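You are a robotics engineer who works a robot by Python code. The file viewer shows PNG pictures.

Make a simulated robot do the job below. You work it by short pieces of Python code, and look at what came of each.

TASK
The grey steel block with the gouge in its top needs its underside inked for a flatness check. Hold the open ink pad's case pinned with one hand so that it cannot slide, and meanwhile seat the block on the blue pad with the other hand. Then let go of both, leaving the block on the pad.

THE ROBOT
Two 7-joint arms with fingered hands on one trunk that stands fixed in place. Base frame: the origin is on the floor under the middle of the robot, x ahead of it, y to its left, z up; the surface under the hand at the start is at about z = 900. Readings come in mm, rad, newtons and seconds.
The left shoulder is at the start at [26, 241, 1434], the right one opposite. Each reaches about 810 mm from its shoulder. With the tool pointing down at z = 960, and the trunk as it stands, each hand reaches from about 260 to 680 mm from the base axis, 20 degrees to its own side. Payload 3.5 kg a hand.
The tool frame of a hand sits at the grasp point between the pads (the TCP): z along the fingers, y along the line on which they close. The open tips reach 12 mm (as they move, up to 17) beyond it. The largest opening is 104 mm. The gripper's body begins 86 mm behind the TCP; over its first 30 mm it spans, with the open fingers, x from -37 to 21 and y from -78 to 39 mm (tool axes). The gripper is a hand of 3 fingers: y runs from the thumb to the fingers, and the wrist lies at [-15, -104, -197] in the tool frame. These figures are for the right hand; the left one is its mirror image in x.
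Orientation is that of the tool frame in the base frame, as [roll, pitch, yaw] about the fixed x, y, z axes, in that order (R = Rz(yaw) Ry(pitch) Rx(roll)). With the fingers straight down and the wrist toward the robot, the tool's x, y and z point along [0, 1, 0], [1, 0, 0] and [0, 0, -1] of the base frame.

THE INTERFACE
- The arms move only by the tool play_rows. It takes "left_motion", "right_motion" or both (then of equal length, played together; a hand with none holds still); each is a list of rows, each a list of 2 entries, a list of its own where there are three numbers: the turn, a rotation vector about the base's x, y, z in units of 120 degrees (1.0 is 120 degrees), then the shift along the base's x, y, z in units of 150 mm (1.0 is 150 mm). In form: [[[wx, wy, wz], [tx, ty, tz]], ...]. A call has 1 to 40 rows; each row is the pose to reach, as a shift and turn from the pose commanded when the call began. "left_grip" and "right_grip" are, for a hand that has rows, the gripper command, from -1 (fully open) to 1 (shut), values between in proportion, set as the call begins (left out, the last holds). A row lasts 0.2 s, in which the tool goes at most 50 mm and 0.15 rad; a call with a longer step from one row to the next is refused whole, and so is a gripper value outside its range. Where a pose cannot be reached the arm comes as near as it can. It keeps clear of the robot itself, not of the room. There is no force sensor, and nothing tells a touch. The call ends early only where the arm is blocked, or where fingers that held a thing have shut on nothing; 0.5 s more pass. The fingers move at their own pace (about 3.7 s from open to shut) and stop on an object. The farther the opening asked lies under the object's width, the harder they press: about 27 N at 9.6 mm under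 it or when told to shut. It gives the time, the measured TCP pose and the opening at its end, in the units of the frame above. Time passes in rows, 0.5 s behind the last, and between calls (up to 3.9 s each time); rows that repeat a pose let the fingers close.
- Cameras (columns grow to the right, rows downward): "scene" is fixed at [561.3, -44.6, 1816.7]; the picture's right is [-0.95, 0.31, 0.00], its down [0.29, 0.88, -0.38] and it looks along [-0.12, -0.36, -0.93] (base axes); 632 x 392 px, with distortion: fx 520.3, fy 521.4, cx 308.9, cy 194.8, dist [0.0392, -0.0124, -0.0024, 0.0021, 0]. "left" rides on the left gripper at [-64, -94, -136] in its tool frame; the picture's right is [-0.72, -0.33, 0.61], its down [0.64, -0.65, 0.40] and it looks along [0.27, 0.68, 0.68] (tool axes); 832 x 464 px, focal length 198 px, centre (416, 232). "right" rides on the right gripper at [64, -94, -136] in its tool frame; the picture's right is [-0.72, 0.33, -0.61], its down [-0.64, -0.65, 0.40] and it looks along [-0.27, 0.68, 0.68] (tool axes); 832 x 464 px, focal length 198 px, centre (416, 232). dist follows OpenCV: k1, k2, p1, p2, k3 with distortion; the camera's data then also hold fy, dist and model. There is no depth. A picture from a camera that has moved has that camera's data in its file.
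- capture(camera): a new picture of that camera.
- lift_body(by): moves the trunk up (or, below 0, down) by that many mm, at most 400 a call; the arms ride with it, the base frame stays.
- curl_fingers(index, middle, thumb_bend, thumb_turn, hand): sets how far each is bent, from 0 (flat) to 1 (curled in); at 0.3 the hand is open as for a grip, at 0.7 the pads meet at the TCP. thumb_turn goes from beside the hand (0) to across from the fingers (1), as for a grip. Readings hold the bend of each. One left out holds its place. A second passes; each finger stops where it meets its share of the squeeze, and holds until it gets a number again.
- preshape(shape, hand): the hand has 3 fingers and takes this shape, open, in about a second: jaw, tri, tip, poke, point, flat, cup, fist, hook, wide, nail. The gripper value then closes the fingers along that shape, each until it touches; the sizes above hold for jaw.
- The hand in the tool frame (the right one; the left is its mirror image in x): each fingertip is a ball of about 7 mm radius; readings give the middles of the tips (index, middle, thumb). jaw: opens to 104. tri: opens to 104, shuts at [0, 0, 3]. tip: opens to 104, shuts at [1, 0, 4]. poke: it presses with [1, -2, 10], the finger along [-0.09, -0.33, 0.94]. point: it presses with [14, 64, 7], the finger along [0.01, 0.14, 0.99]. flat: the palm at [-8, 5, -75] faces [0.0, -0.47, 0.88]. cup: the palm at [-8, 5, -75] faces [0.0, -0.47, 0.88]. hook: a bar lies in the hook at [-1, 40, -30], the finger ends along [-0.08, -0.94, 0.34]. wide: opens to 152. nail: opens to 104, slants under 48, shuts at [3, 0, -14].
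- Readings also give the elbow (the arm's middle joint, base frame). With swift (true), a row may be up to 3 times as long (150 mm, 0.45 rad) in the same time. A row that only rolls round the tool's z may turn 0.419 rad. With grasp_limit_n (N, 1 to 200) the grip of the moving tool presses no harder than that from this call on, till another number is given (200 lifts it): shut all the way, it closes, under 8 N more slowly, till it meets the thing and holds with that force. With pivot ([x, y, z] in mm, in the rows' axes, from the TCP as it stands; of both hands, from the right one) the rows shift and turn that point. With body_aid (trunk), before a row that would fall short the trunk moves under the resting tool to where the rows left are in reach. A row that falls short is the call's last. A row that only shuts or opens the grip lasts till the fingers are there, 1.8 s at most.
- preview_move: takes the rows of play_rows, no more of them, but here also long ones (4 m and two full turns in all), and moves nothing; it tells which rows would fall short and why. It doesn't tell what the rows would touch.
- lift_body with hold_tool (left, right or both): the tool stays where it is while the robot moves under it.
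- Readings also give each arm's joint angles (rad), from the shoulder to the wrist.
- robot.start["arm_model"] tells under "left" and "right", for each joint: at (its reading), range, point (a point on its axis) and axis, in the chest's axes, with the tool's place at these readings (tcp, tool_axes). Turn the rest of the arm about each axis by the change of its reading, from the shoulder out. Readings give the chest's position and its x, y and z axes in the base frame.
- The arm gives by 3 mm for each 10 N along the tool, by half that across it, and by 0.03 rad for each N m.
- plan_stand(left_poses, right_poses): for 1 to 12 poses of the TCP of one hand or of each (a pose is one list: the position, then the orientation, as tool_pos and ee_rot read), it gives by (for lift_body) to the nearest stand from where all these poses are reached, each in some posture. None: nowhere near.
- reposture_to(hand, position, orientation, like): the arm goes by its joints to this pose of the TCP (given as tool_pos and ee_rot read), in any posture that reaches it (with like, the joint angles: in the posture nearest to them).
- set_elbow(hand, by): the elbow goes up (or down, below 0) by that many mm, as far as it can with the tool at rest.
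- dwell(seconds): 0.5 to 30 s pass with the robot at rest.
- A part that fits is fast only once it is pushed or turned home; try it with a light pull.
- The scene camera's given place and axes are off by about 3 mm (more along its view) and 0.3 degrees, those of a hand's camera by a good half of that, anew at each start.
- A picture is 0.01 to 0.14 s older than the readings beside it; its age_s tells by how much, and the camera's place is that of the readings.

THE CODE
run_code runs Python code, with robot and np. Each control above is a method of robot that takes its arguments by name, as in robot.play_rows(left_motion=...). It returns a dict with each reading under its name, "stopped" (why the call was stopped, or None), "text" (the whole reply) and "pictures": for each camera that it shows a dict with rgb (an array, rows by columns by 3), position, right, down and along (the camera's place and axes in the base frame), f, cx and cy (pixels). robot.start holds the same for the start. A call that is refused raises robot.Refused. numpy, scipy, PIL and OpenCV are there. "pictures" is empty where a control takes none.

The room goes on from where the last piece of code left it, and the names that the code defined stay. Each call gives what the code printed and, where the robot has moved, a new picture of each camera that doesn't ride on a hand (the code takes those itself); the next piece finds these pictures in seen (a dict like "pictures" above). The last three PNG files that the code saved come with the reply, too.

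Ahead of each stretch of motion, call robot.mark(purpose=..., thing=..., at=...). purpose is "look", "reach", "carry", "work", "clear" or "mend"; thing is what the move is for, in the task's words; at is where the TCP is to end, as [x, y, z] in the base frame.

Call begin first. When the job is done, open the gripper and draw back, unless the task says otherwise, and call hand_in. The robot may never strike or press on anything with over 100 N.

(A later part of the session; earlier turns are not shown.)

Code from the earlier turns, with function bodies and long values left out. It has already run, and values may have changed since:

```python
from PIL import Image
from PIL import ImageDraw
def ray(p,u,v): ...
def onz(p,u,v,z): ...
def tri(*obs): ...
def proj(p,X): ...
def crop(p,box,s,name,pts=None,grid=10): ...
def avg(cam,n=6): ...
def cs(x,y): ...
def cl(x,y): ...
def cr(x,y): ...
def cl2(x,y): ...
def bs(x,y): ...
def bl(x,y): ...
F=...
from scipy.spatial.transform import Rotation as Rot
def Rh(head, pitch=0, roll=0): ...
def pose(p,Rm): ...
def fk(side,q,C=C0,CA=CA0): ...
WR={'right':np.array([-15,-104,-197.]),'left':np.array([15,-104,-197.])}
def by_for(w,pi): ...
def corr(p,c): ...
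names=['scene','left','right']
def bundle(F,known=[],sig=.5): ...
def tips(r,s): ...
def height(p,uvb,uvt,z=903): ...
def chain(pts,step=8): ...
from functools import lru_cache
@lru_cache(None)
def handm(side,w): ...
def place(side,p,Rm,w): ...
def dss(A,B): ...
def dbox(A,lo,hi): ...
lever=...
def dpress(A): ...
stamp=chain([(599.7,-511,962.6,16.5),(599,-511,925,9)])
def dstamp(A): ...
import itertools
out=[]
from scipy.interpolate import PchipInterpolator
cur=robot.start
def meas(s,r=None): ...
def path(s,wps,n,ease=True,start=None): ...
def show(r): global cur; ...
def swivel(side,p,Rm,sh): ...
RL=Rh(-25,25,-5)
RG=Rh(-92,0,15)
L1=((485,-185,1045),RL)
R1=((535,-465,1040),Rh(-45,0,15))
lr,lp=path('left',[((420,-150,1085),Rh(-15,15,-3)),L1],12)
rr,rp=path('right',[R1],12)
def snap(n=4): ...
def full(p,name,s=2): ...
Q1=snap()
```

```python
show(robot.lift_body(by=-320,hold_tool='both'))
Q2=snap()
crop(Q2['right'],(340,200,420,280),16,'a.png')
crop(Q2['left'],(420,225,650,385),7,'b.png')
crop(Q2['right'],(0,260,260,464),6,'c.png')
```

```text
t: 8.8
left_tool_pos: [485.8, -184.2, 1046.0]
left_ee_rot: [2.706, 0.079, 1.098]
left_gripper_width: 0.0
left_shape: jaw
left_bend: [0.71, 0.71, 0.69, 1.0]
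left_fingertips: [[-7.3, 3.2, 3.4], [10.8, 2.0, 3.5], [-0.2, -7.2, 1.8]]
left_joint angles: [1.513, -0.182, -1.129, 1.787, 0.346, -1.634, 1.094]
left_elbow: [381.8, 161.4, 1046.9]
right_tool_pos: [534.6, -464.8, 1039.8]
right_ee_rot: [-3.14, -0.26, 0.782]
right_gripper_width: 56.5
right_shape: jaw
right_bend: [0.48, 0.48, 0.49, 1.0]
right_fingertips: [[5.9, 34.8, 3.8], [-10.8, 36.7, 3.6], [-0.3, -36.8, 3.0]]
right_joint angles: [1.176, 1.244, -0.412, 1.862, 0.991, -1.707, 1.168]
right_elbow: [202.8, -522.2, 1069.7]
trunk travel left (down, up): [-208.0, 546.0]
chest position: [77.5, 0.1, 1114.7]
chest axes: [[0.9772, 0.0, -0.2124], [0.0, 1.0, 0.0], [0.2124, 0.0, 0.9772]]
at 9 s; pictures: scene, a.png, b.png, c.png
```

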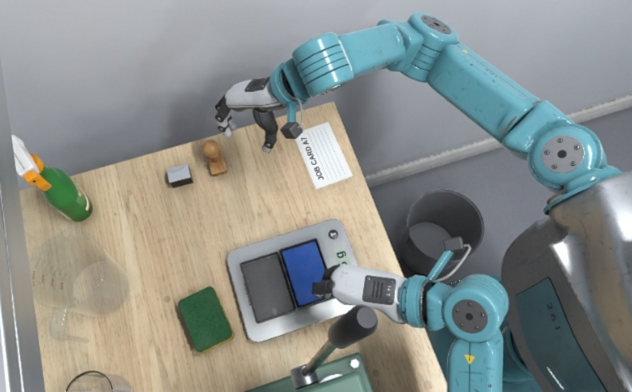

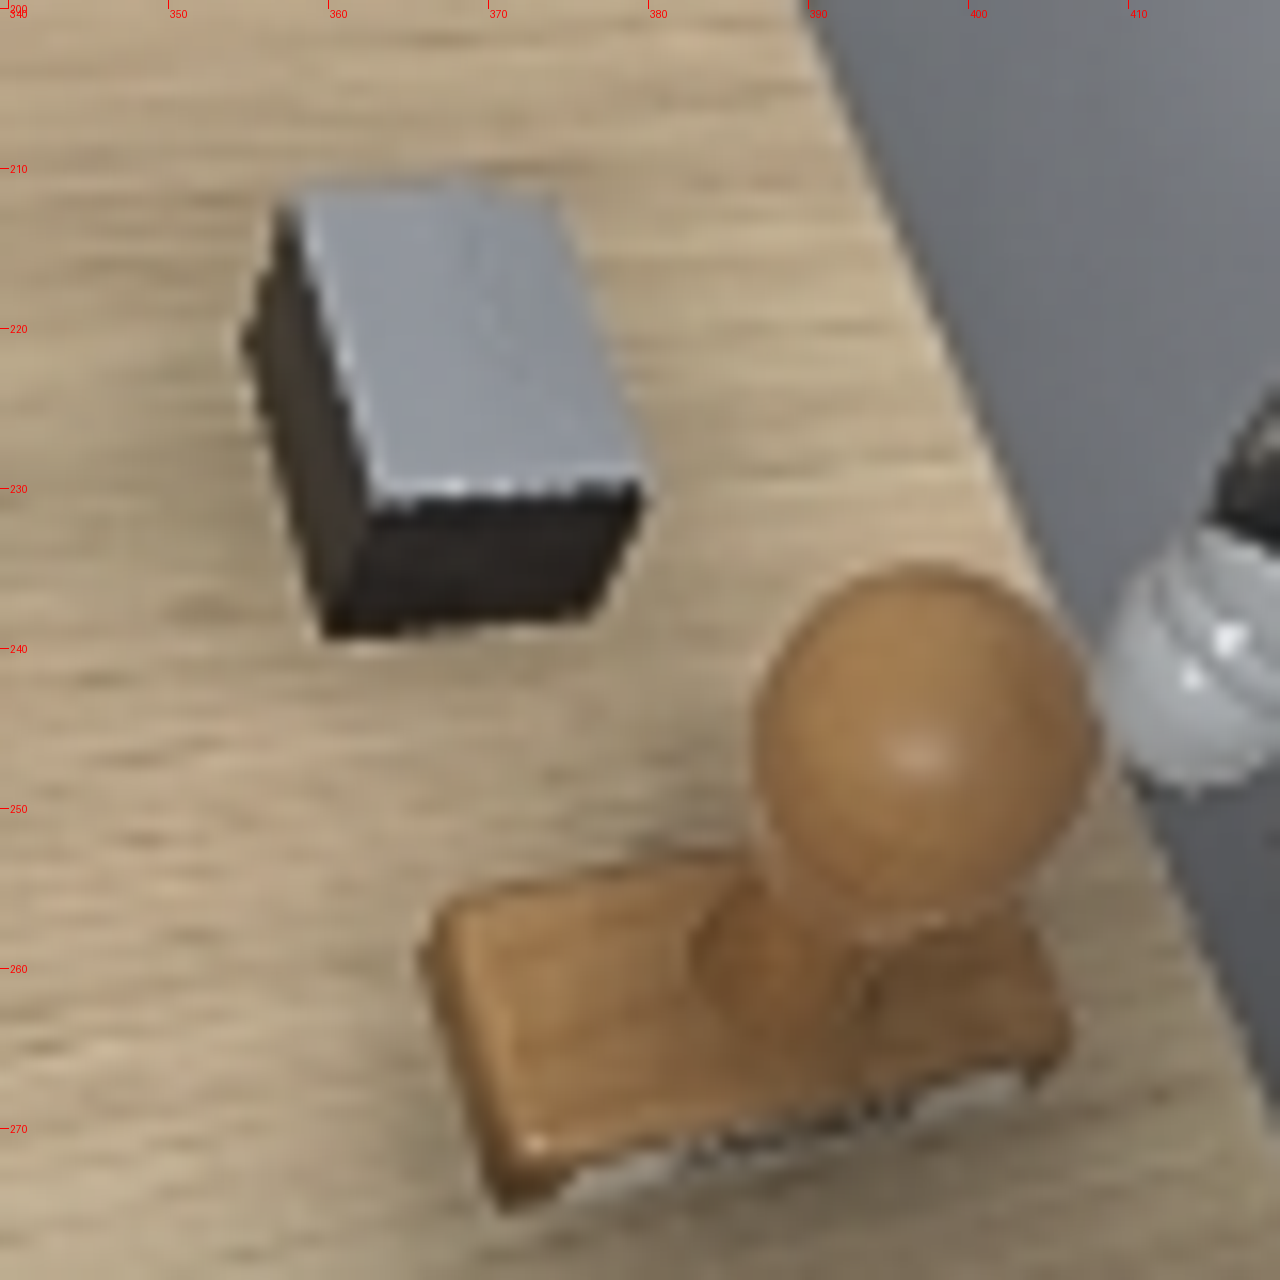

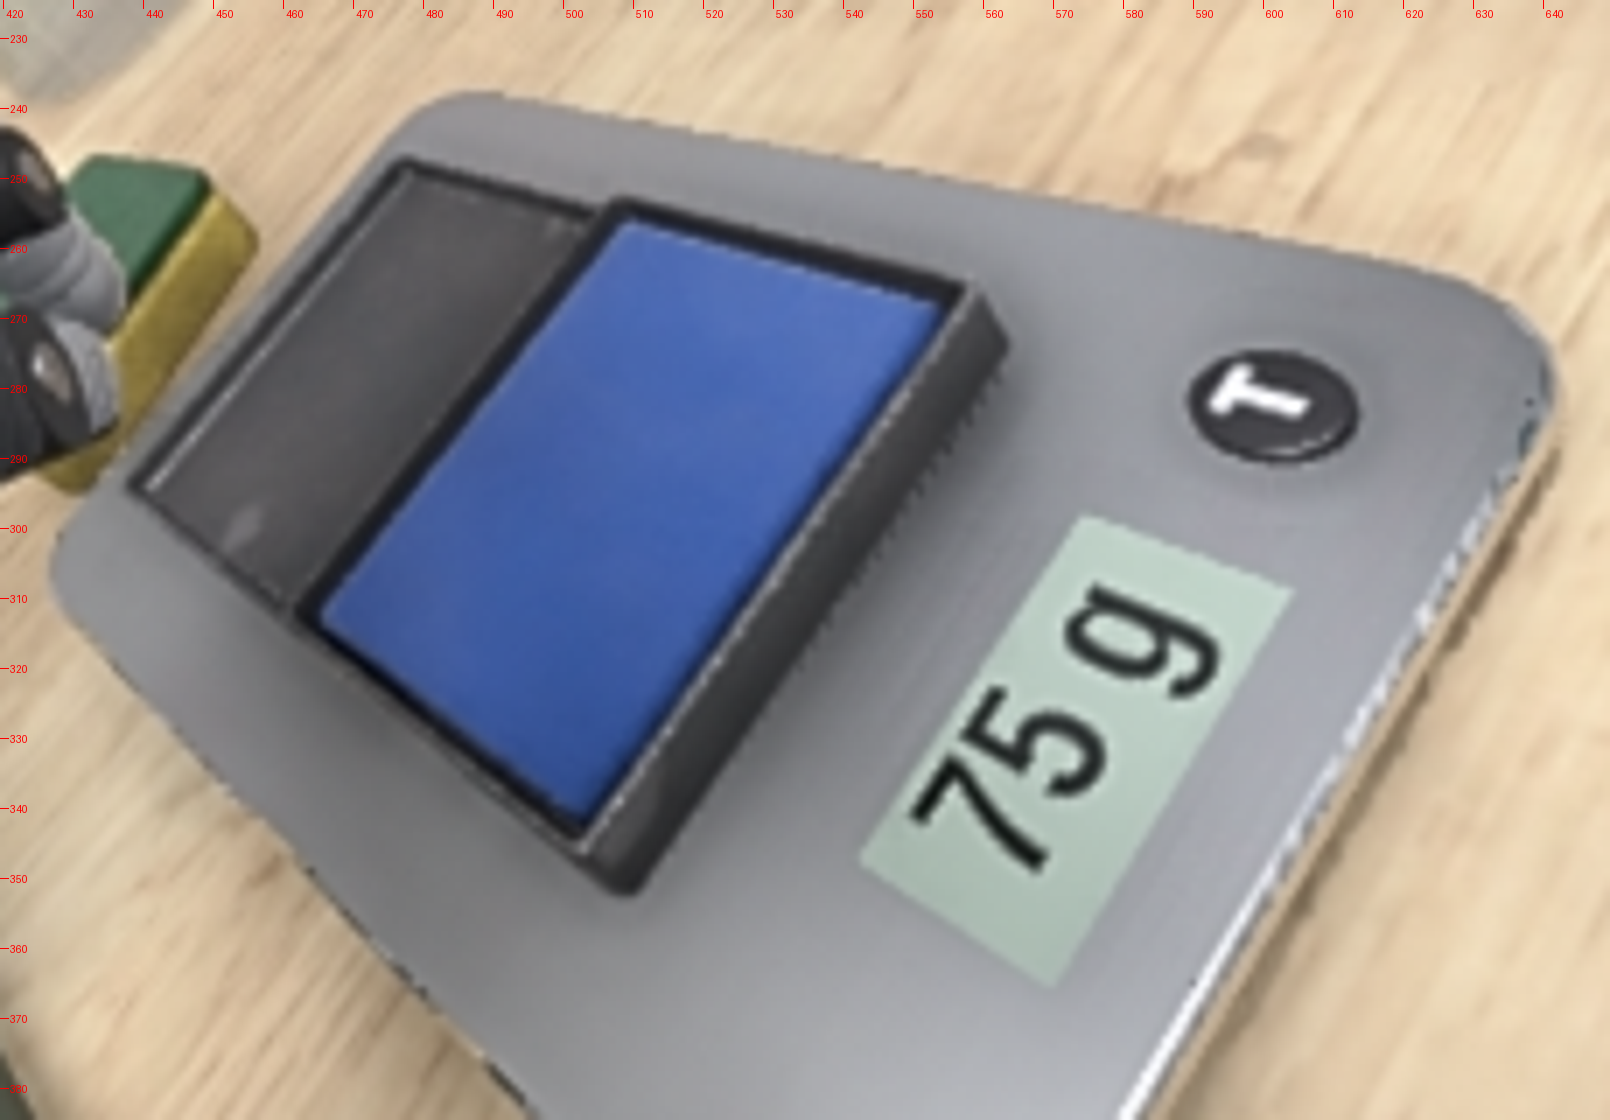

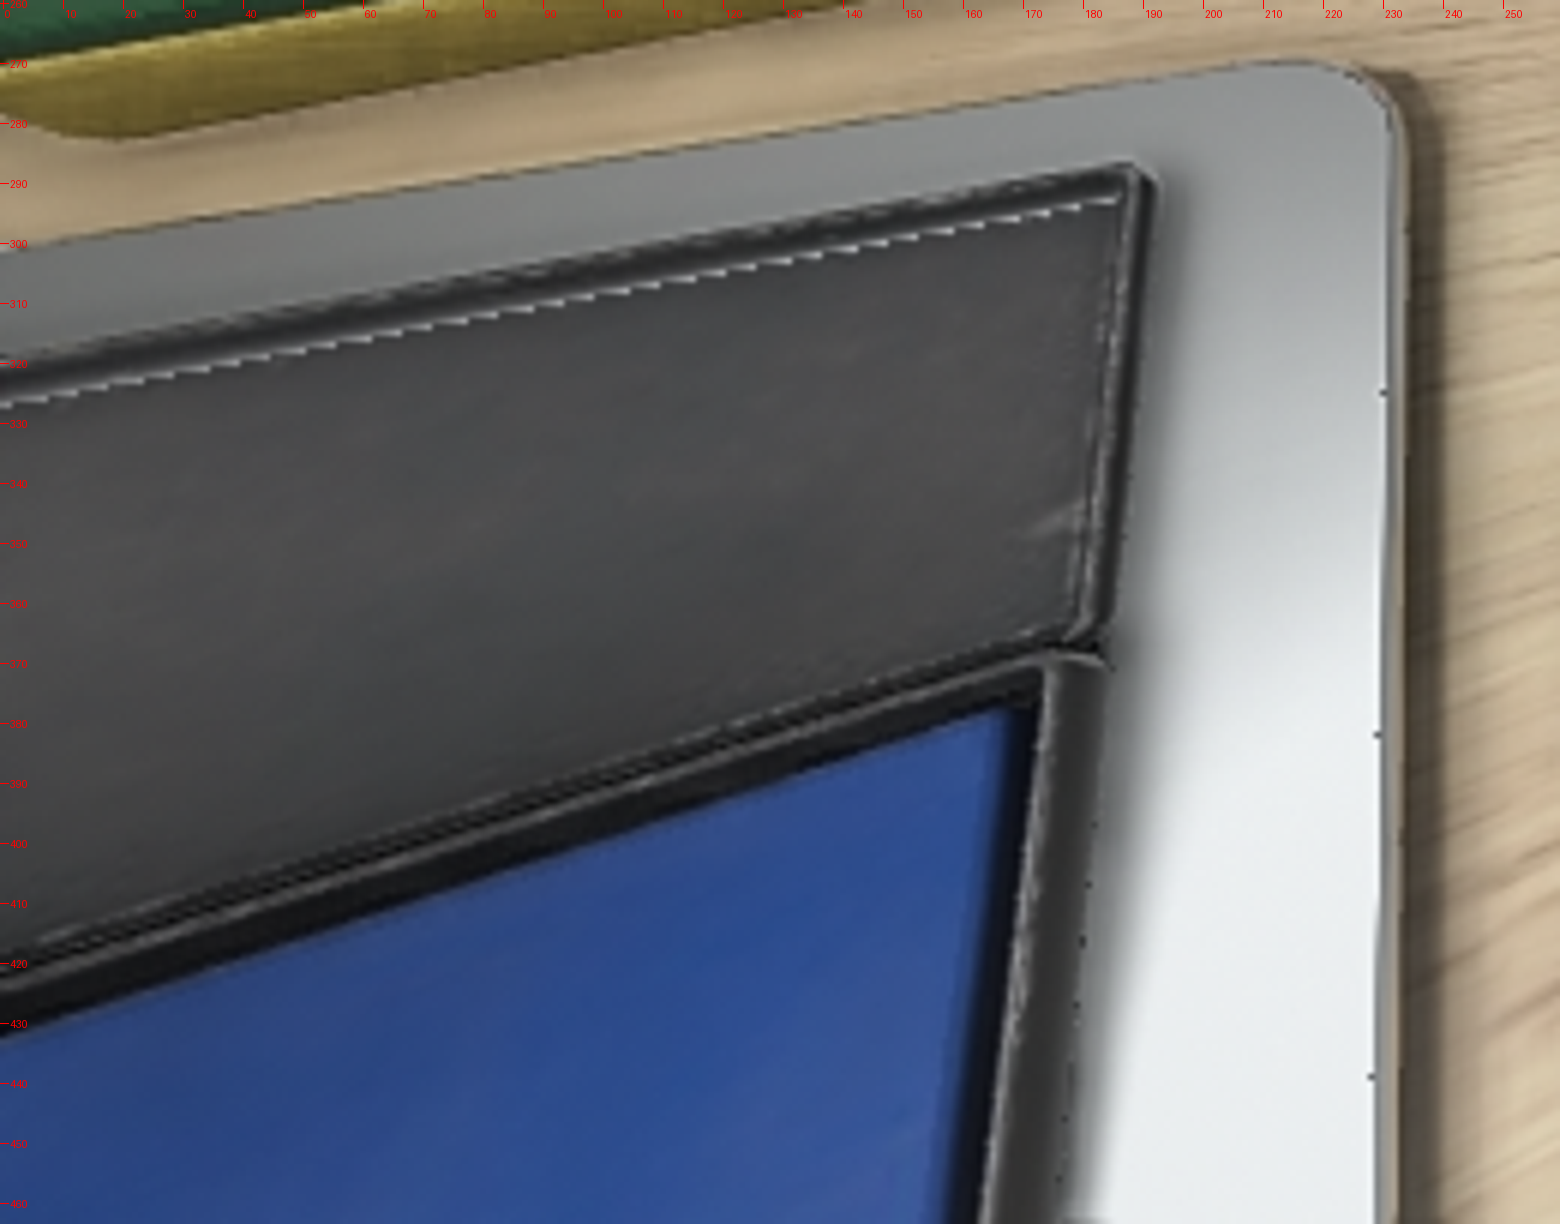

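```python
def mk(p,x0,y0,s): return lambda x,y:(p,x0+x/s-.5,y0+y/s-.5)
a=mk(Q2['right'],340,200,16);b=mk(Q2['left'],420,225,7);c=mk(Q2['right'],0,260,6)
add={'blk top far left':[a(288,190)],'blk top near left':[a(378,508)],'blk top near right':[a(652,478)],'blk top far right':[a(555,197)],
'blk bot near left':[a(325,642)],'blk bot far left':[a(240,340)],'stamp ball':[a(927,738)],
'case near right':[b(975,282)],'case near left':[b(583,855)],'case far right':[b(617,195),c(1055,657)],'case far left':[b(290,612)],
'blue far right':[b(627,217),c(1012,703)],'blue far left':[b(318,620)],'blue near right':[b(945,303)],
'lid far right':[b(400,155),c(1138,162)],'lid far left':[b(124,487)],'lid spot':[b(243,527)],'lid spot2':[b(555,227),c(1055,523)],
'T':[b(1273,405)],'disp1':[b(1297,590)],'disp2':[b(1052,991)],'disp3':[b(857,860)],'disp4':[b(1083,513)]}
F2={k:v+add.get(k,[]) for k,v in F.items()}
CC,X,e=bundle(F2);print({k:v.round(2) for k,v in CC.items()},e)
for k in X: print(k,X[k].round(1))
r2=corr(Q2['right'],CC['right'])
for uv in [(325,642),(240,340),(590,618)]: print(onz(r2,*a(*uv)[1:],902))
for uv in [(288,190),(378,508),(652,478)]: print(onz(r2,*a(*uv)[1:],927))
```

```text
{'scene': array([-0.6 , -0.53, -1.27, -0.48, -0.16, -0.14]), 'left': array([ 2.07, -0.53,  0.82, -0.11,  0.06, -0.08]), 'right': array([-0.37, -0.43,  0.49, -0.08,  0.09,  0.05])} 0.5259817591345978
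case near right [ 467.8 -294.8  934.1]
case near left [ 467.5 -188.3  932.7]
case far right [ 537.  -294.9  933.1]
case far left [ 536.3 -188.8  933.5]
blue near right [ 471.9 -291.5  931.3]
blue far right [ 533.2 -291.2  931.7]
blue far left [ 533.3 -191.7  930.6]
lid far right [ 609.8 -295.1  925.1]
lid far left [ 608.8 -187.6  925.2]
lid spot [ 575.1 -197.6  920.6]
lid spot2 [ 557.3 -289.8  921.8]
T [ 435.1 -296.5  919.1]
disp1 [ 423.2 -271.7  918.3]
disp2 [ 423.7 -212.3  916.9]
disp3 [ 446.3 -211.7  919.2]
disp4 [ 446.2 -270.8  920. ]
blk top far left [ 693.8 -483.6  925.4]
blk top near left [ 653.1 -482.5  925.7]
blk top near right [ 652.9 -511.   925.9]
blk top far right [ 692.6 -513.6  923.3]
blk bot near left [ 653.9 -482.3  900. ]
blk bot far left [ 693.5 -483.6  899.4]
stamp ball [ 601.4 -511.5  960. ]
stamp near left top [ 586.  -480.5  916.6]
stamp far left top [ 615.  -480.5  914.8]
lever hub [ 557.1  -78.  1134.5]
lever grip start [ 521.5  -90.7 1277.5]
bolt [475.6 -76.8 932.8]
head corner [ 496.9  -55.2 1155.6]
card1 [ 440.4 -521.6  902.7]
card2 [ 433.6 -396.9  901.1]
card3 [ 359.9 -401.   900.3]
[ 652.1587745  -481.65181416  902.        ]
[ 691.47602819 -482.44358392  902.        ]
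[ 651.02603004 -510.80308443  902.        ]
[ 692.40898878 -483.06624346  927.        ]
[ 652.25483532 -481.8143004   927.        ]
[ 652.49750674 -511.0771749   927.        ]
at 9 s; pictures: none, as the robot has not moved
```

```python
stamp=chain([(601.4,-511.5,960,16.5),(601,-511,922,9)])
RL=Rh(-22,19,-5);RG=Rh(-91.3,0,15);RP=Rh(-1.3,0,15)
PL=np.array([577,-213,932.]);PG=np.array([673.5,-497.5,919.])
lr,lp=path('left',[((560,-210,990),RL),(PL+[0,0,15],RL),(PL,RL)],16)
rr,rp=path('right',[((645,-492,1020),Rh(-82,0,15)),(PG+[0,0,45],RG),(PG,RG)],16)
for A,B in zip(lp,rp): print(A[0].round(),B[0].round(),round(dpress(place('left',*A,0))),round(dss(place('left',*A,0),place('right',*B,57))),round(dstamp(place('right',*B,57))))
print('seat',dss(place('left',PL,RL,0),place('right',(502,-256,950),RP,46)))
print(robot.preview_move(left_motion=lr,right_motion=rr)['text'])
```

```text
left max step 12.9 0.017
right max step 25.2 0.08
[ 490. -186. 1044.] [ 540. -466. 1040.] 71 168 63
[ 497. -188. 1042.] [ 548. -468. 1040.] 69 167 59
[ 505. -191. 1038.] [ 558. -471. 1039.] 65 165 55
[ 514. -195. 1034.] [ 569. -474. 1038.] 62 165 51
[ 523. -198. 1027.] [ 582. -477. 1037.] 59 166 47
[ 533. -202. 1020.] [ 596. -481. 1035.] 56 168 45
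[ 542. -205. 1012.] [ 610. -484. 1032.] 52 173 43
[ 551. -208. 1003.] [ 623. -487. 1028.] 48 172 43
[ 558. -210.  993.] [ 637. -490. 1023.] 45 170 44
[ 564. -211.  983.] [ 649. -493. 1017.] 41 168 45
[ 570. -212.  972.] [ 663. -496.  998.] 38 161 41
[ 575. -213.  961.] [ 672. -497.  974.] 35 154 40
[ 577. -213.  951.] [ 674. -498.  956.] 34 149 36
[ 577. -213.  943.] [ 674. -498.  940.] 34 145 31
[ 577. -213.  937.] [ 674. -498.  928.] 34 142 25
[ 577. -213.  932.] [ 674. -498.  919.] 34 140 21
seat 33.5348203159768
every row is in reach
left fingertips at the last pose, as now bent (base frame): [[578.0, -222.0, 929.0], [585.0, -205.0, 927.0], [572.0, -211.0, 927.0]]
right fingertips at the last pose, as now bent (base frame): [[680.0, -533.0, 917.0], [664.0, -534.0, 912.0], [676.0, -461.0, 916.0]]
at 9 s; pictures: scene
```

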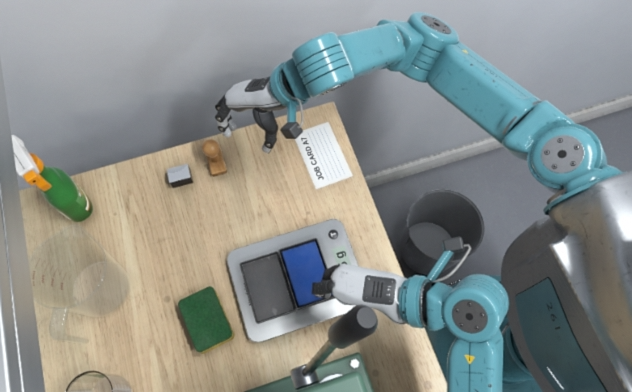

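```python
robot.mark(purpose='reach',thing='grey steel block (right hand), ink pad case (left hand)',at=PG.tolist())
show(robot.play_rows(left_motion=lr,right_motion=rr))
Q3=snap()
full(Q3['left'],'a.png');crop(Q3['right'],(300,180,520,380),6,'b.png');full(Q3['scene'],'c.png',3)
```

```text
t: 12.5
left_tool_pos: [576.4, -213.5, 933.9]
left_ee_rot: [2.807, 0.085, 1.155]
left_gripper_width: 0.0
left_shape: jaw
left_bend: [0.7, 0.72, 0.73, 1.0]
left_fingertips: [[-7.3, 3.2, 3.4], [9.9, 0.5, 1.9], [0.2, -2.0, 1.3]]
left_joint angles: [1.7, -0.201, -1.562, 1.278, 0.581, -1.11, 1.333]
left_elbow: [385.7, 152.6, 1085.5]
right_tool_pos: [672.7, -497.7, 918.9]
right_ee_rot: [-3.14, -0.264, -0.019]
right_gripper_width: 56.5
right_shape: jaw
right_bend: [0.48, 0.48, 0.49, 1.0]
right_fingertips: [[5.9, 34.8, 3.8], [-10.8, 36.7, 3.6], [-0.3, -36.8, 3.0]]
right_joint angles: [1.407, 0.646, -0.737, 1.007, 0.291, -1.696, 1.665]
right_elbow: [336.2, -408.7, 1035.2]
left joints allow a turn about the tool's z of: [0.698, -0.524]
right joints allow a turn about the tool's z of: [0.349, -2.269]
trunk travel left (down, up): [-208.0, 546.0]
chest position: [77.0, 0.1, 1114.9]
chest axes: [[0.9773, 0.0, -0.2118], [0.0, 1.0, 0.0], [0.2118, 0.0, 0.9773]]
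at 12 s; pictures: scene, a.png, b.png, c.png
```

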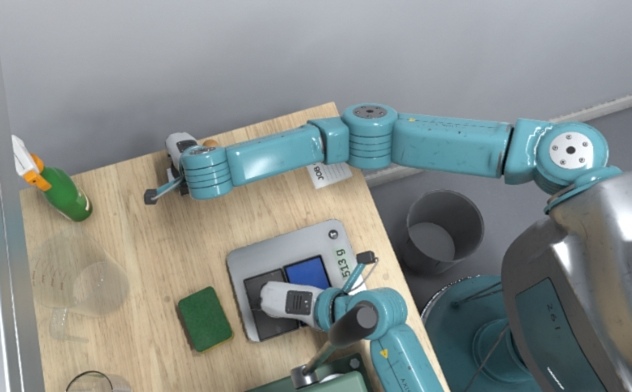

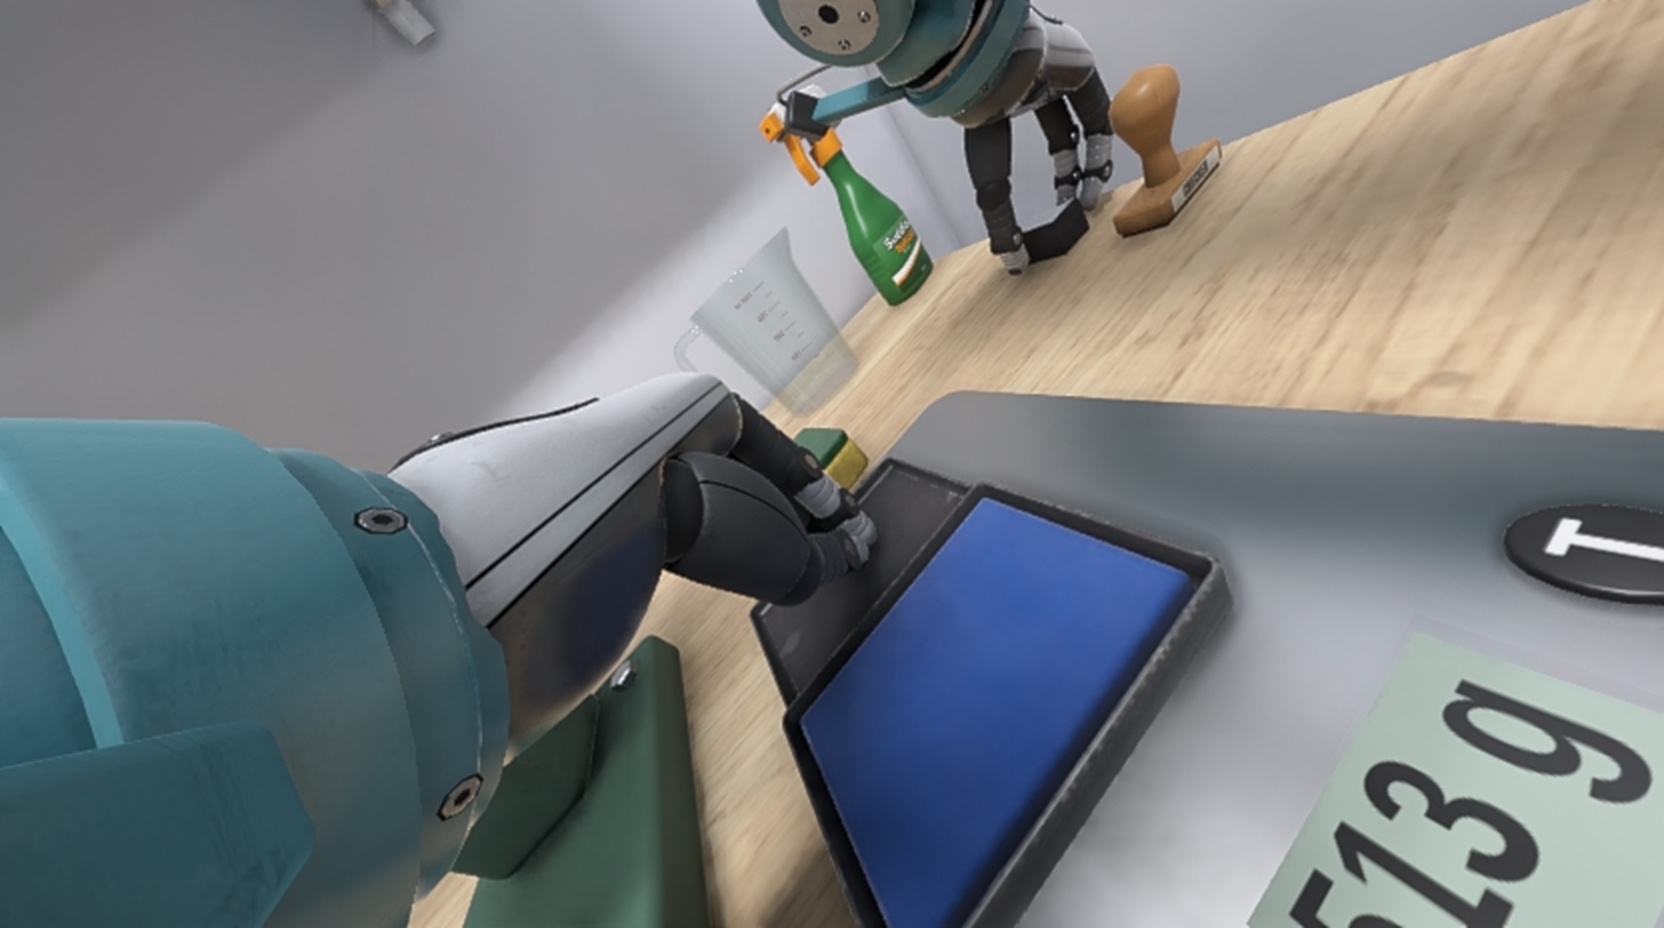

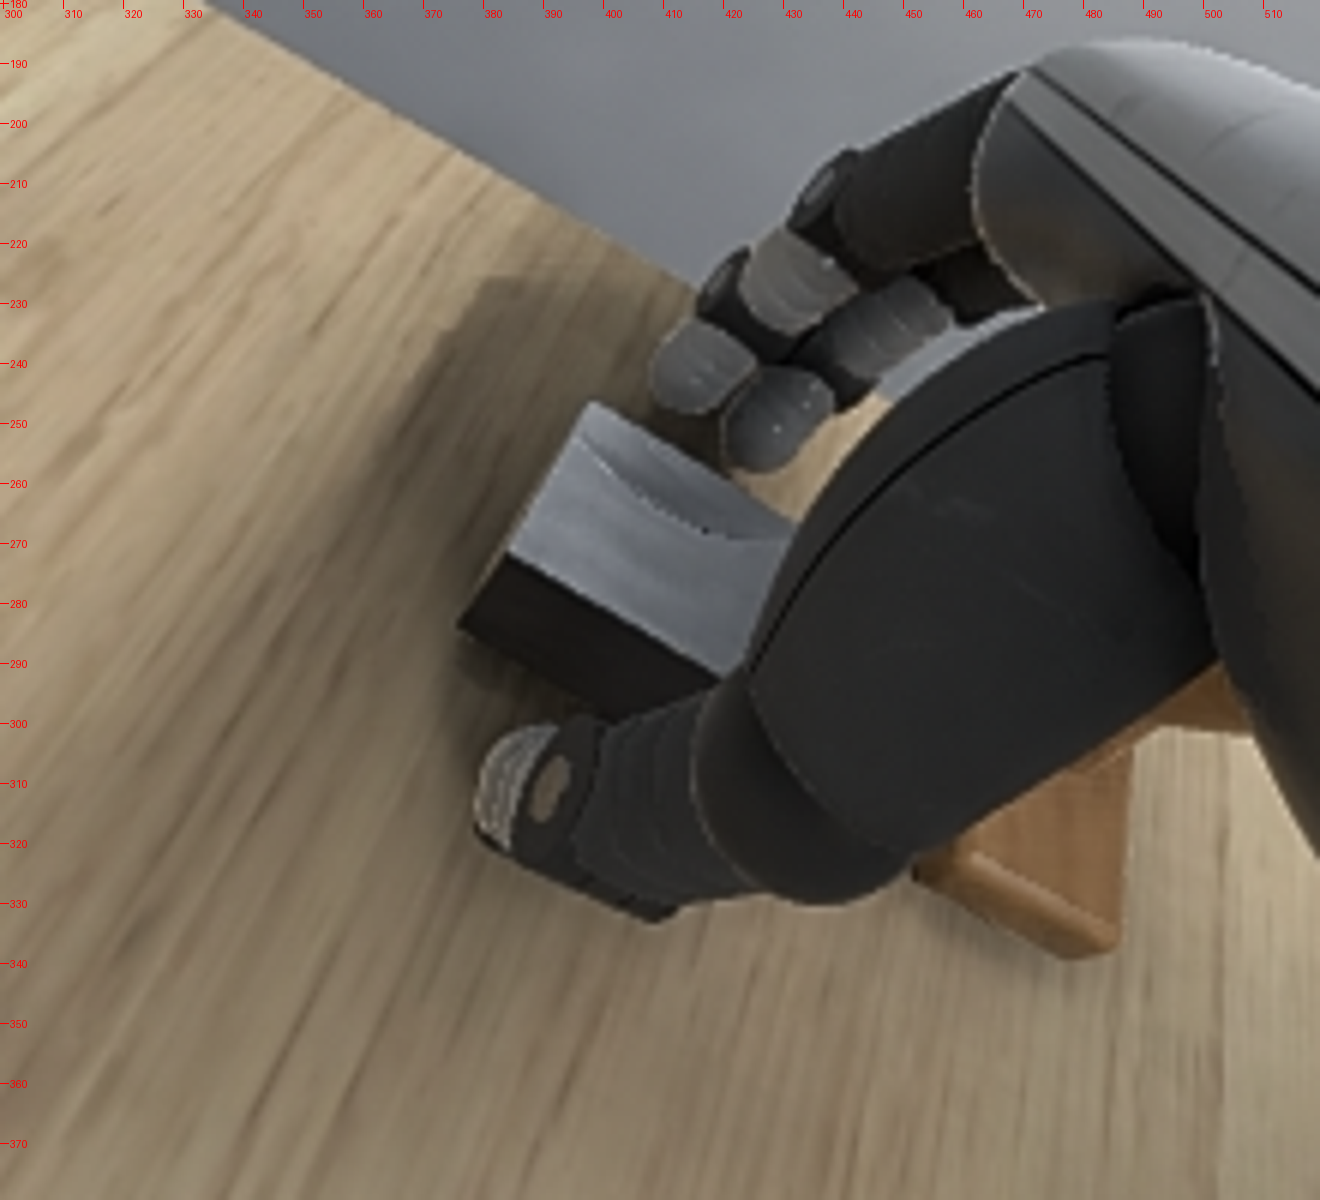

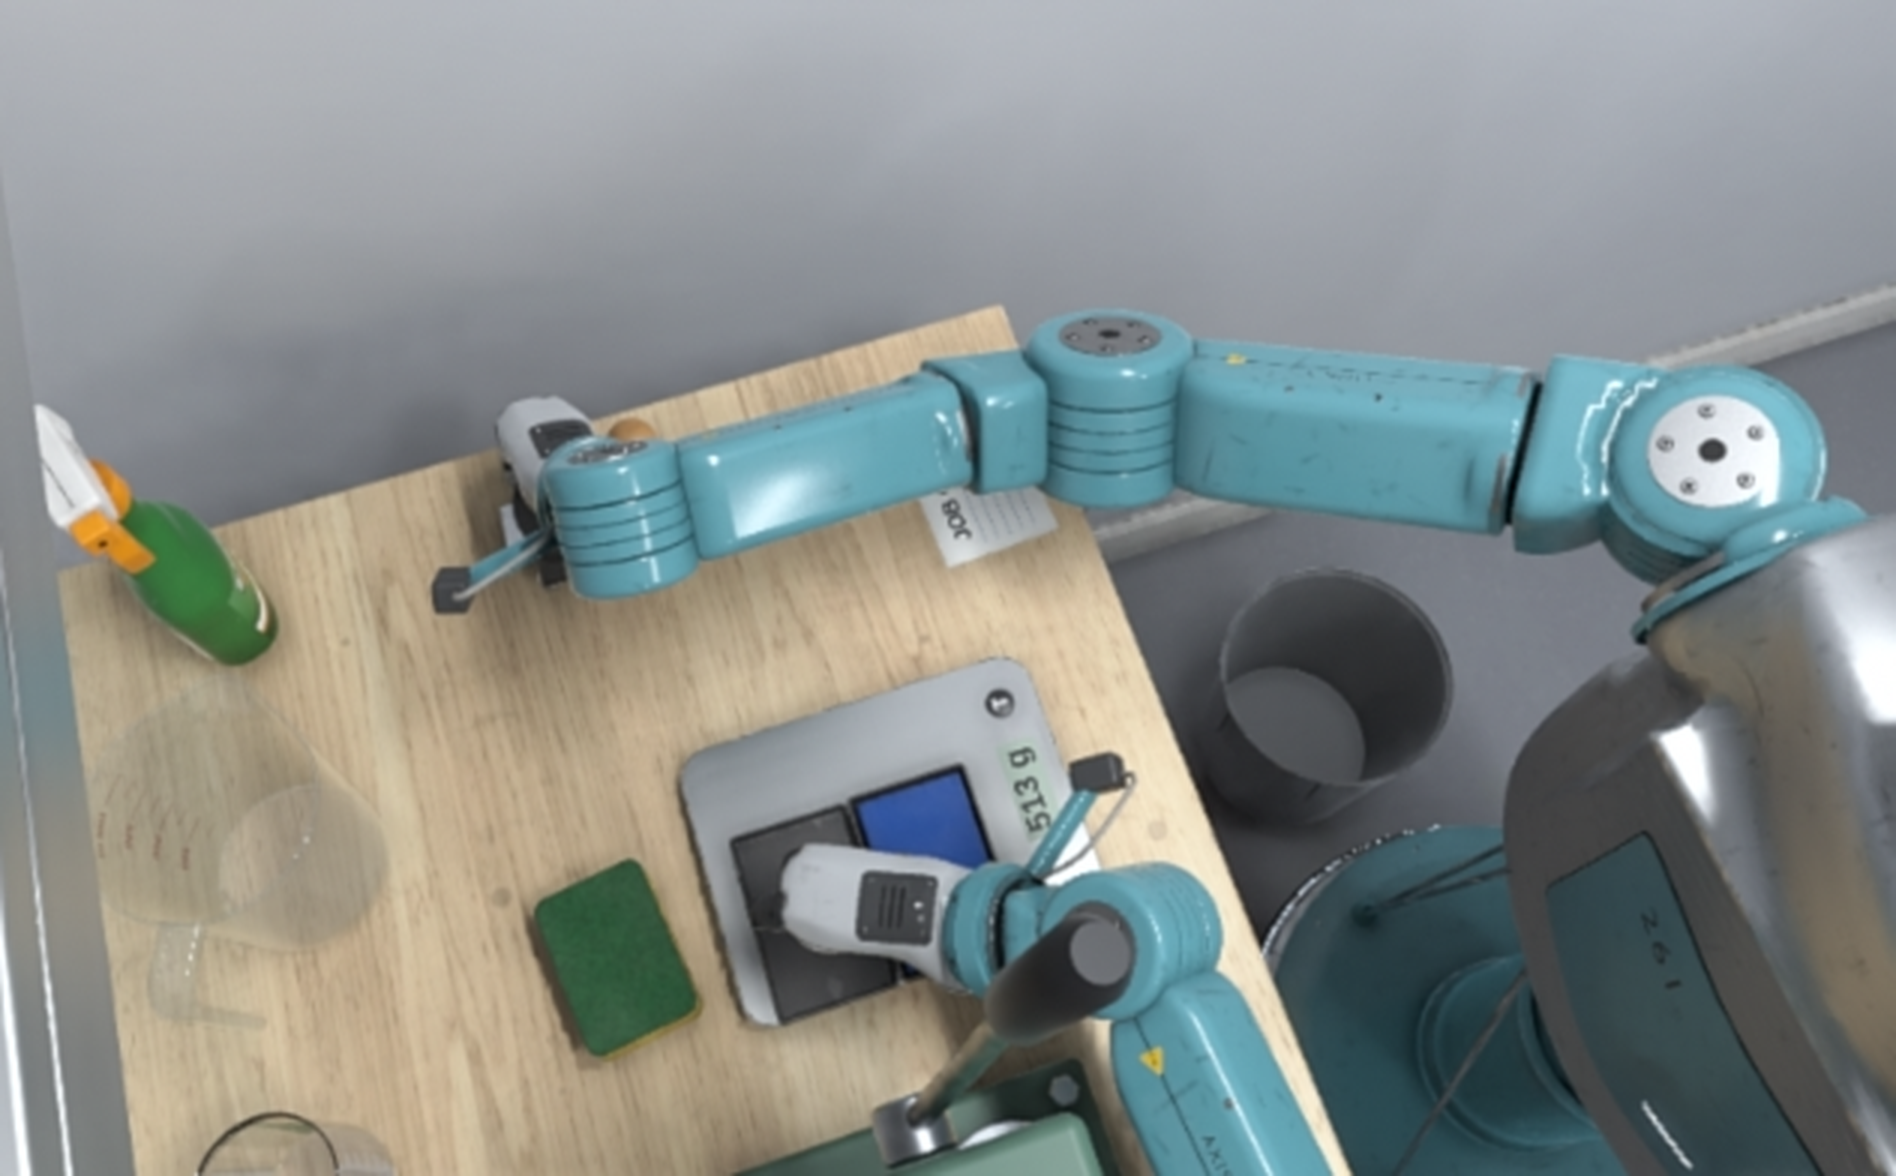

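```python
Q3b=snap()
s3=corr(Q3b['scene'],CC['scene']);l3=corr(Q3b['left'],CC['left'])
crop(s3,(215,205,395,392),7,'a.png',pts=[X[k] for k in X if k[:4] in('case','lid ','disp','T')])
crop(l3,(360,200,640,464),5,'b.png',pts=tips(cur,'left'))
crop(Q2['scene'],(215,205,395,392),7,'c.png')
for uv,z in [((1218/2,560/2),933.5),((982/2,483/2),933.5),((785/2,715/2),933.5),((890/2,460/2),925),((750/2,612/2),925)]: print(onz(l3,*uv,z).round(1))
for uv,z in [((963/3,765/3),933.5),((851/3,798/3),933.5),((731/3,840/3),925),((783/3,1022/3),925)]: print(onz(s3,uv[0]-.33,uv[1]-.33,z).round(1))
print(tips(cur,'left'))
r3=corr(Q3b['right'],CC['right']);a=mk(r3,300,180,6)
print(onz(*a(507,552),925),onz(*a(720,680),925),onz(*a(457,627),900),onz(*a(592,400),924))
```

```text
[ 470.7 -265.2  933.5]
[ 537.8 -264.6  933.5]
[ 539.5 -159.9  933.5]
[ 608.  -264.4  925. ]
[ 612.3 -158.6  925. ]
[ 469.9 -263.2  933.5]
[ 537.7 -264.7  933.5]
[ 610.6 -264.6  925. ]
[ 610.1 -157.8  925. ]
[[ 577.1743293  -221.99353412  932.36693371]
 [ 581.33124638 -205.0456298   931.43495769]
 [ 575.07826051 -212.87346795  932.00514848]]
[ 691.6078375  -483.96367559  925.        ] [ 658.46200734 -482.5118575   925.        ] [ 691.2972449  -483.22189234  900.        ] [ 690.72744137 -513.26037863  924.        ]
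at 12 s; pictures: a.png, b.png, c.png
```

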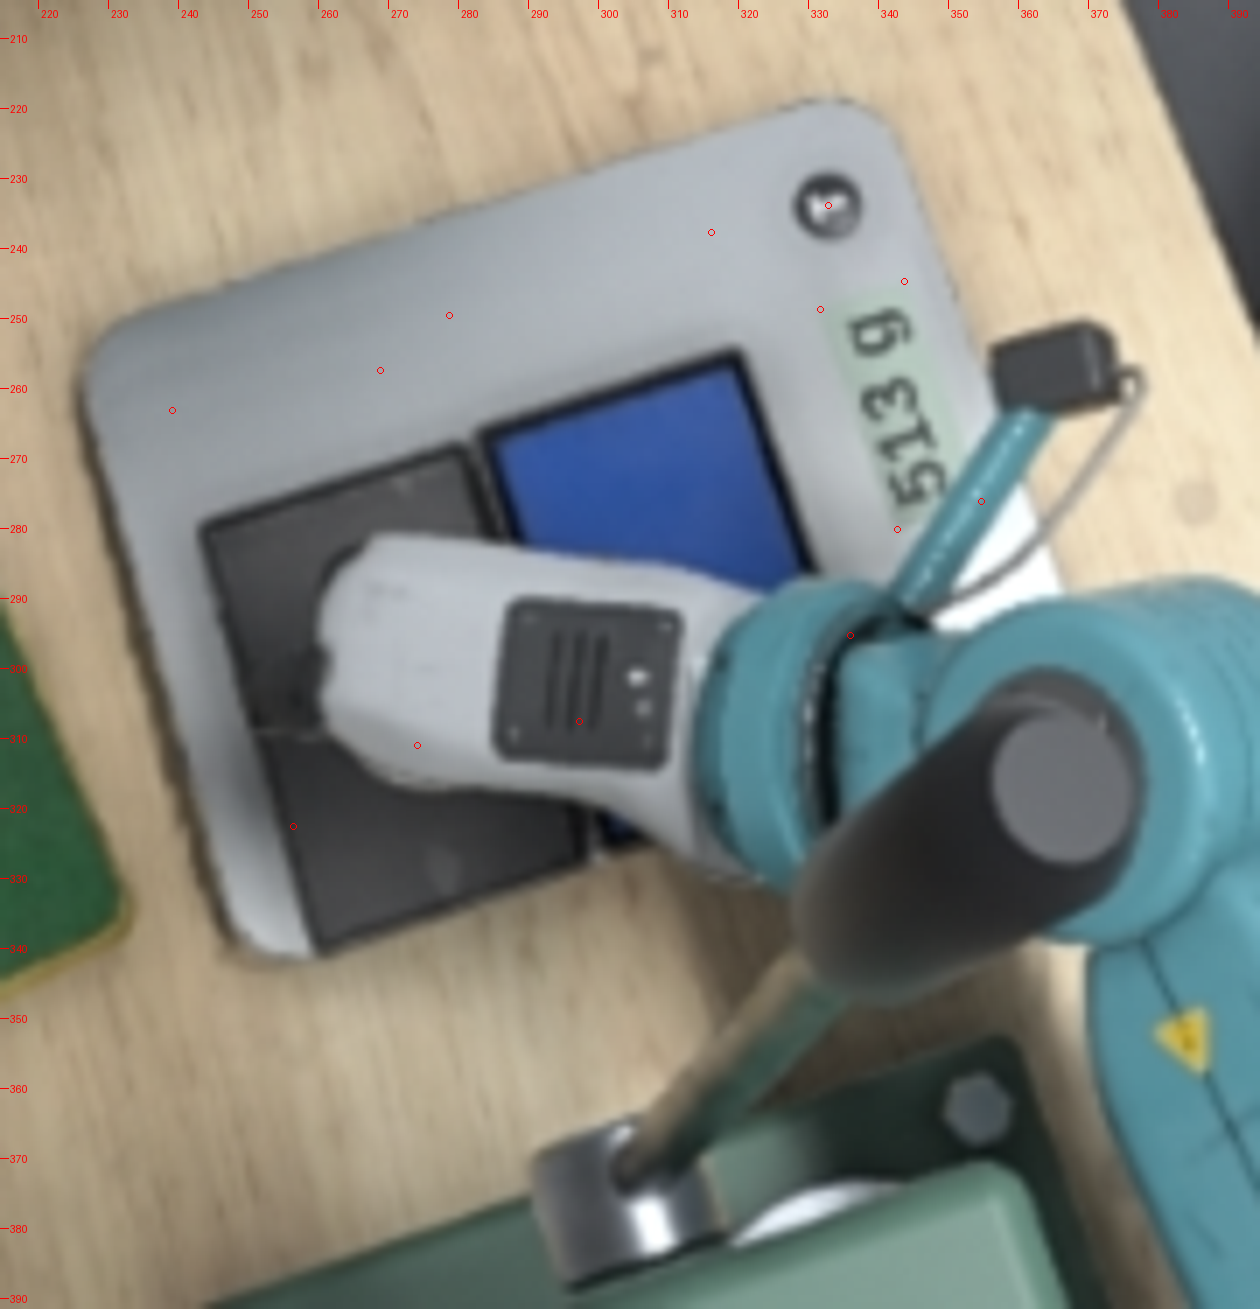

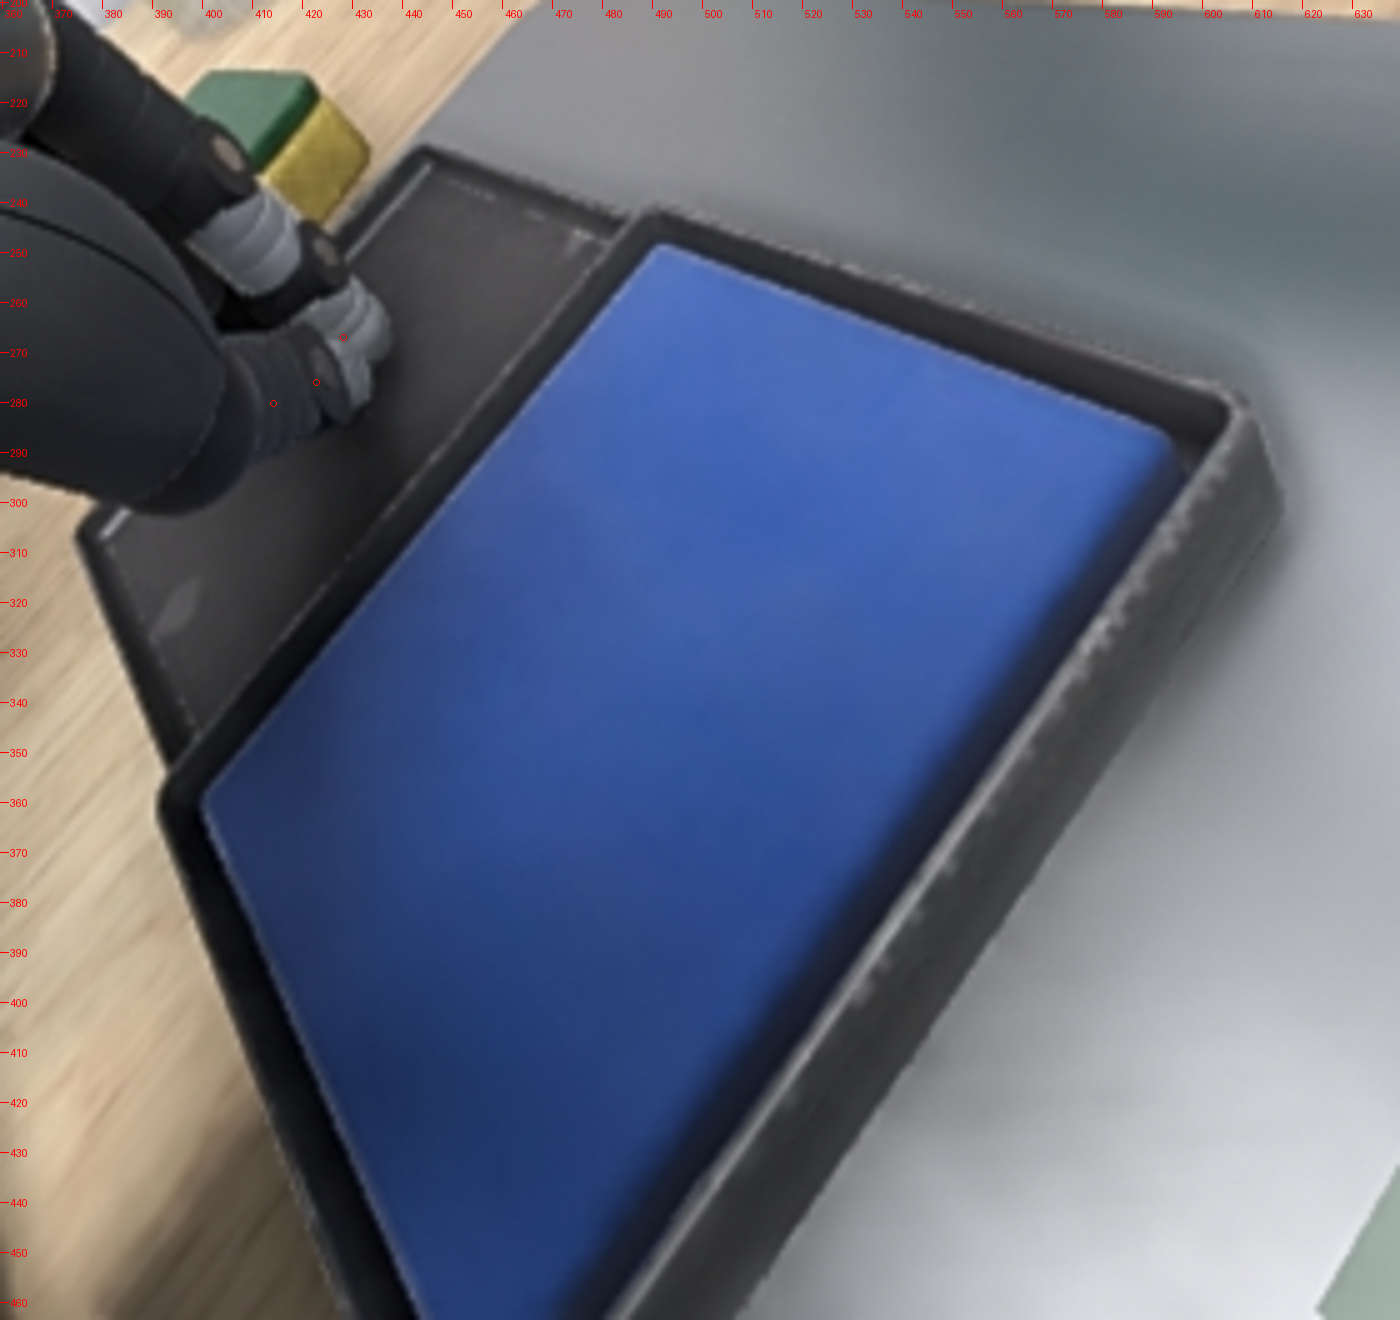

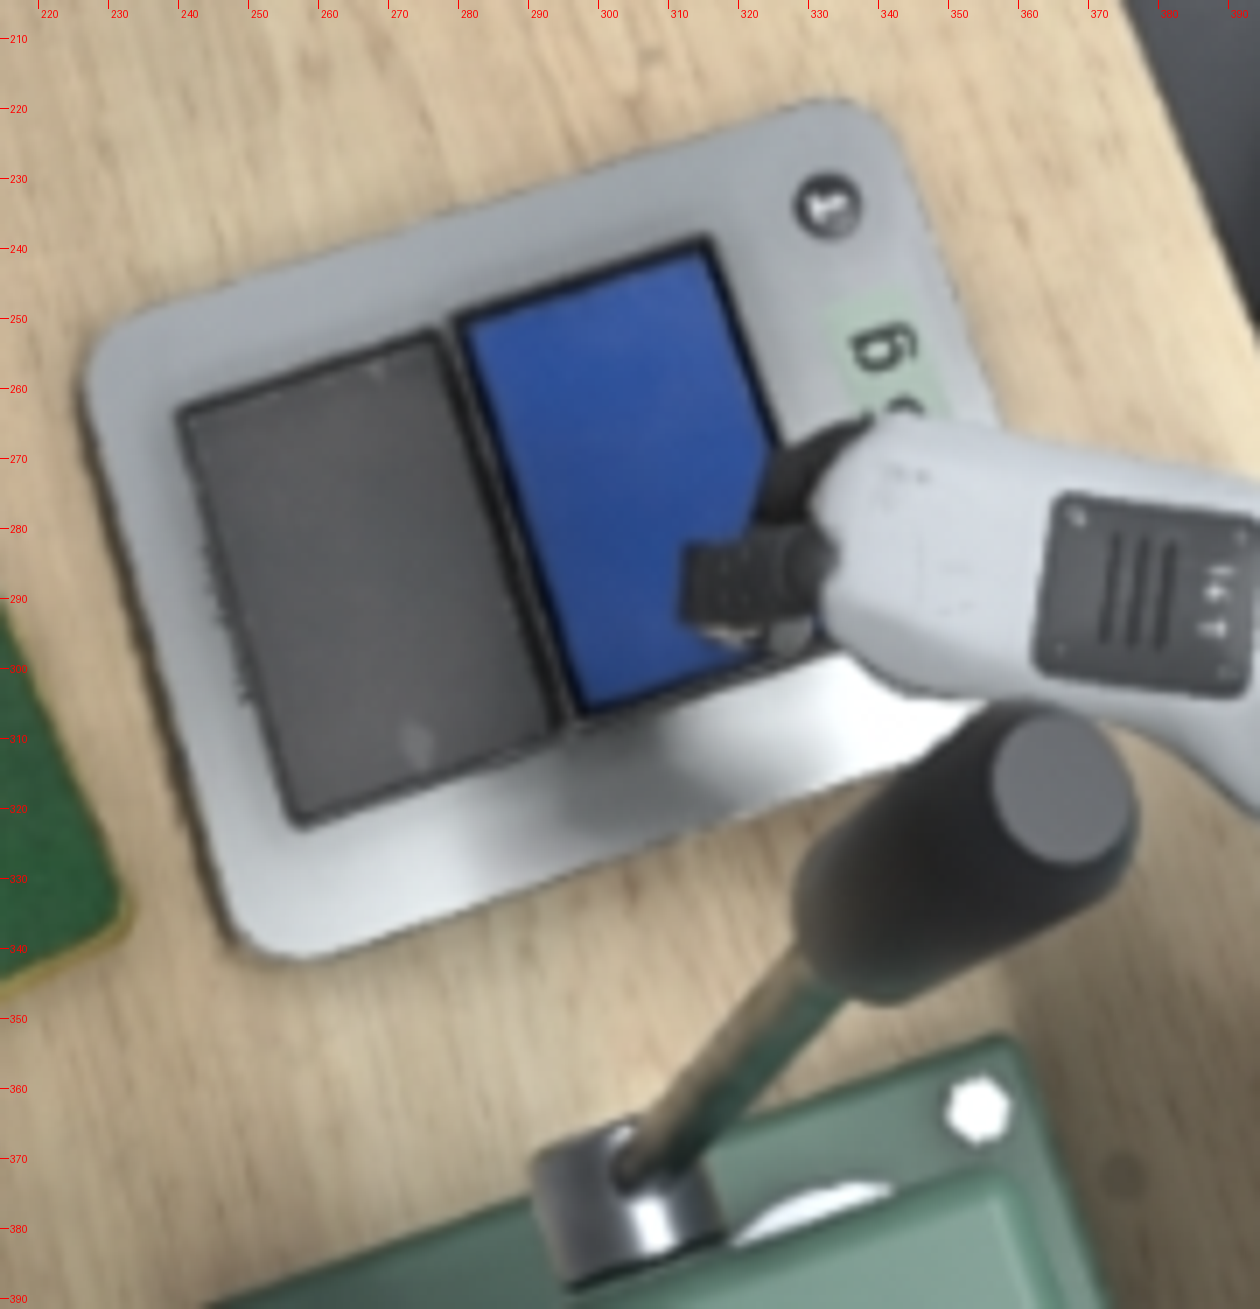

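```python
def overlay(p,A,box,s,name):
    im=crop(p,box,s,name,grid=50);d=ImageDraw.Draw(im)
    uv=proj(p,A[:,:3]);dep=(A[:,:3]-p['position'])@p['along']
    for (u,v),z,r in zip(uv,dep,A[:,3]):
        if z<30: continue
        x=(u-box[0]+.5)*s;y=(v-box[1]+.5)*s;q=r*p['f']/z*s;d.ellipse([x-q,y-q,x+q,y+q],outline='red')
    im.save(name)
AL=place('left',*meas('left'),0)
overlay(s3,AL[::2],(215,205,435,392),6,'a.png')
overlay(corr(Q2['scene'],CC['scene']),place('right',(534.6,-464.8,1039.8),Rh(-45,0,15),57)[::2],(200,15,380,165),7,'b.png')
def closest(A,B,ma,mb):
    D=np.linalg.norm(A[:,None,:3]-B[None,:,:3],axis=2)-A[:,None,3]-B[None,:,3];i,j=np.unravel_index(D.argmin(),D.shape);return round(D.min(),1),ma[i].round(),mb[j].round()
for rh in [-20,-10,0,10,20,30,45]:
    print(rh,closest(AL,place('right',(502,-232,950),Rh(rh,0,15),46),handm('left',0),handm('right',46)))
for lh,lp_,lr_ in [(-22,19,-10),(-15,19,-10),(-15,19,-15),(-22,25,-10),(-10,19,-15)]:
    A=place('left',PL,Rh(lh,lp_,lr_),0)
    print(lh,lp_,lr_,round(dpress(A)),[round(dss(A,place('right',(502,-232,950),Rh(rh,0,15),46))) for rh in [-10,0,10,20]])
```

```text
-20 (np.float64(-8.3), array([  15., -104., -197.,   48.]), array([  67., -102., -144.,   19.]))
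-10 (np.float64(9.0), array([  15., -104., -197.,   48.]), array([  67., -102., -144.,   19.]))
0 (np.float64(9.0), array([ -0., -20., -41.,  14.]), array([  8.,  40., -17.,   9.]))
10 (np.float64(2.6), array([ -0., -20., -41.,  14.]), array([  8.,  40., -17.,   9.]))
20 (np.float64(-3.2), array([ -0., -21., -50.,  15.]), array([  9.,  41., -25.,   9.]))
30 (np.float64(-8.8), array([ -0., -22., -60.,  17.]), array([  9.,  42., -34.,  10.]))
45 (np.float64(-15.2), array([ -0., -20., -70.,  18.]), array([ 10.,  43., -42.,  10.]))
-22 19 -10 18 [19, 13, 7, 1]
-15 19 -10 38 [7, 9, 3, -3]
-15 19 -15 23 [19, 13, 7, 1]
-22 25 -10 26 [20, 14, 8, 2]
-10 19 -15 38 [11, 10, 4, -2]
at 12 s; pictures: a.png, b.png
```

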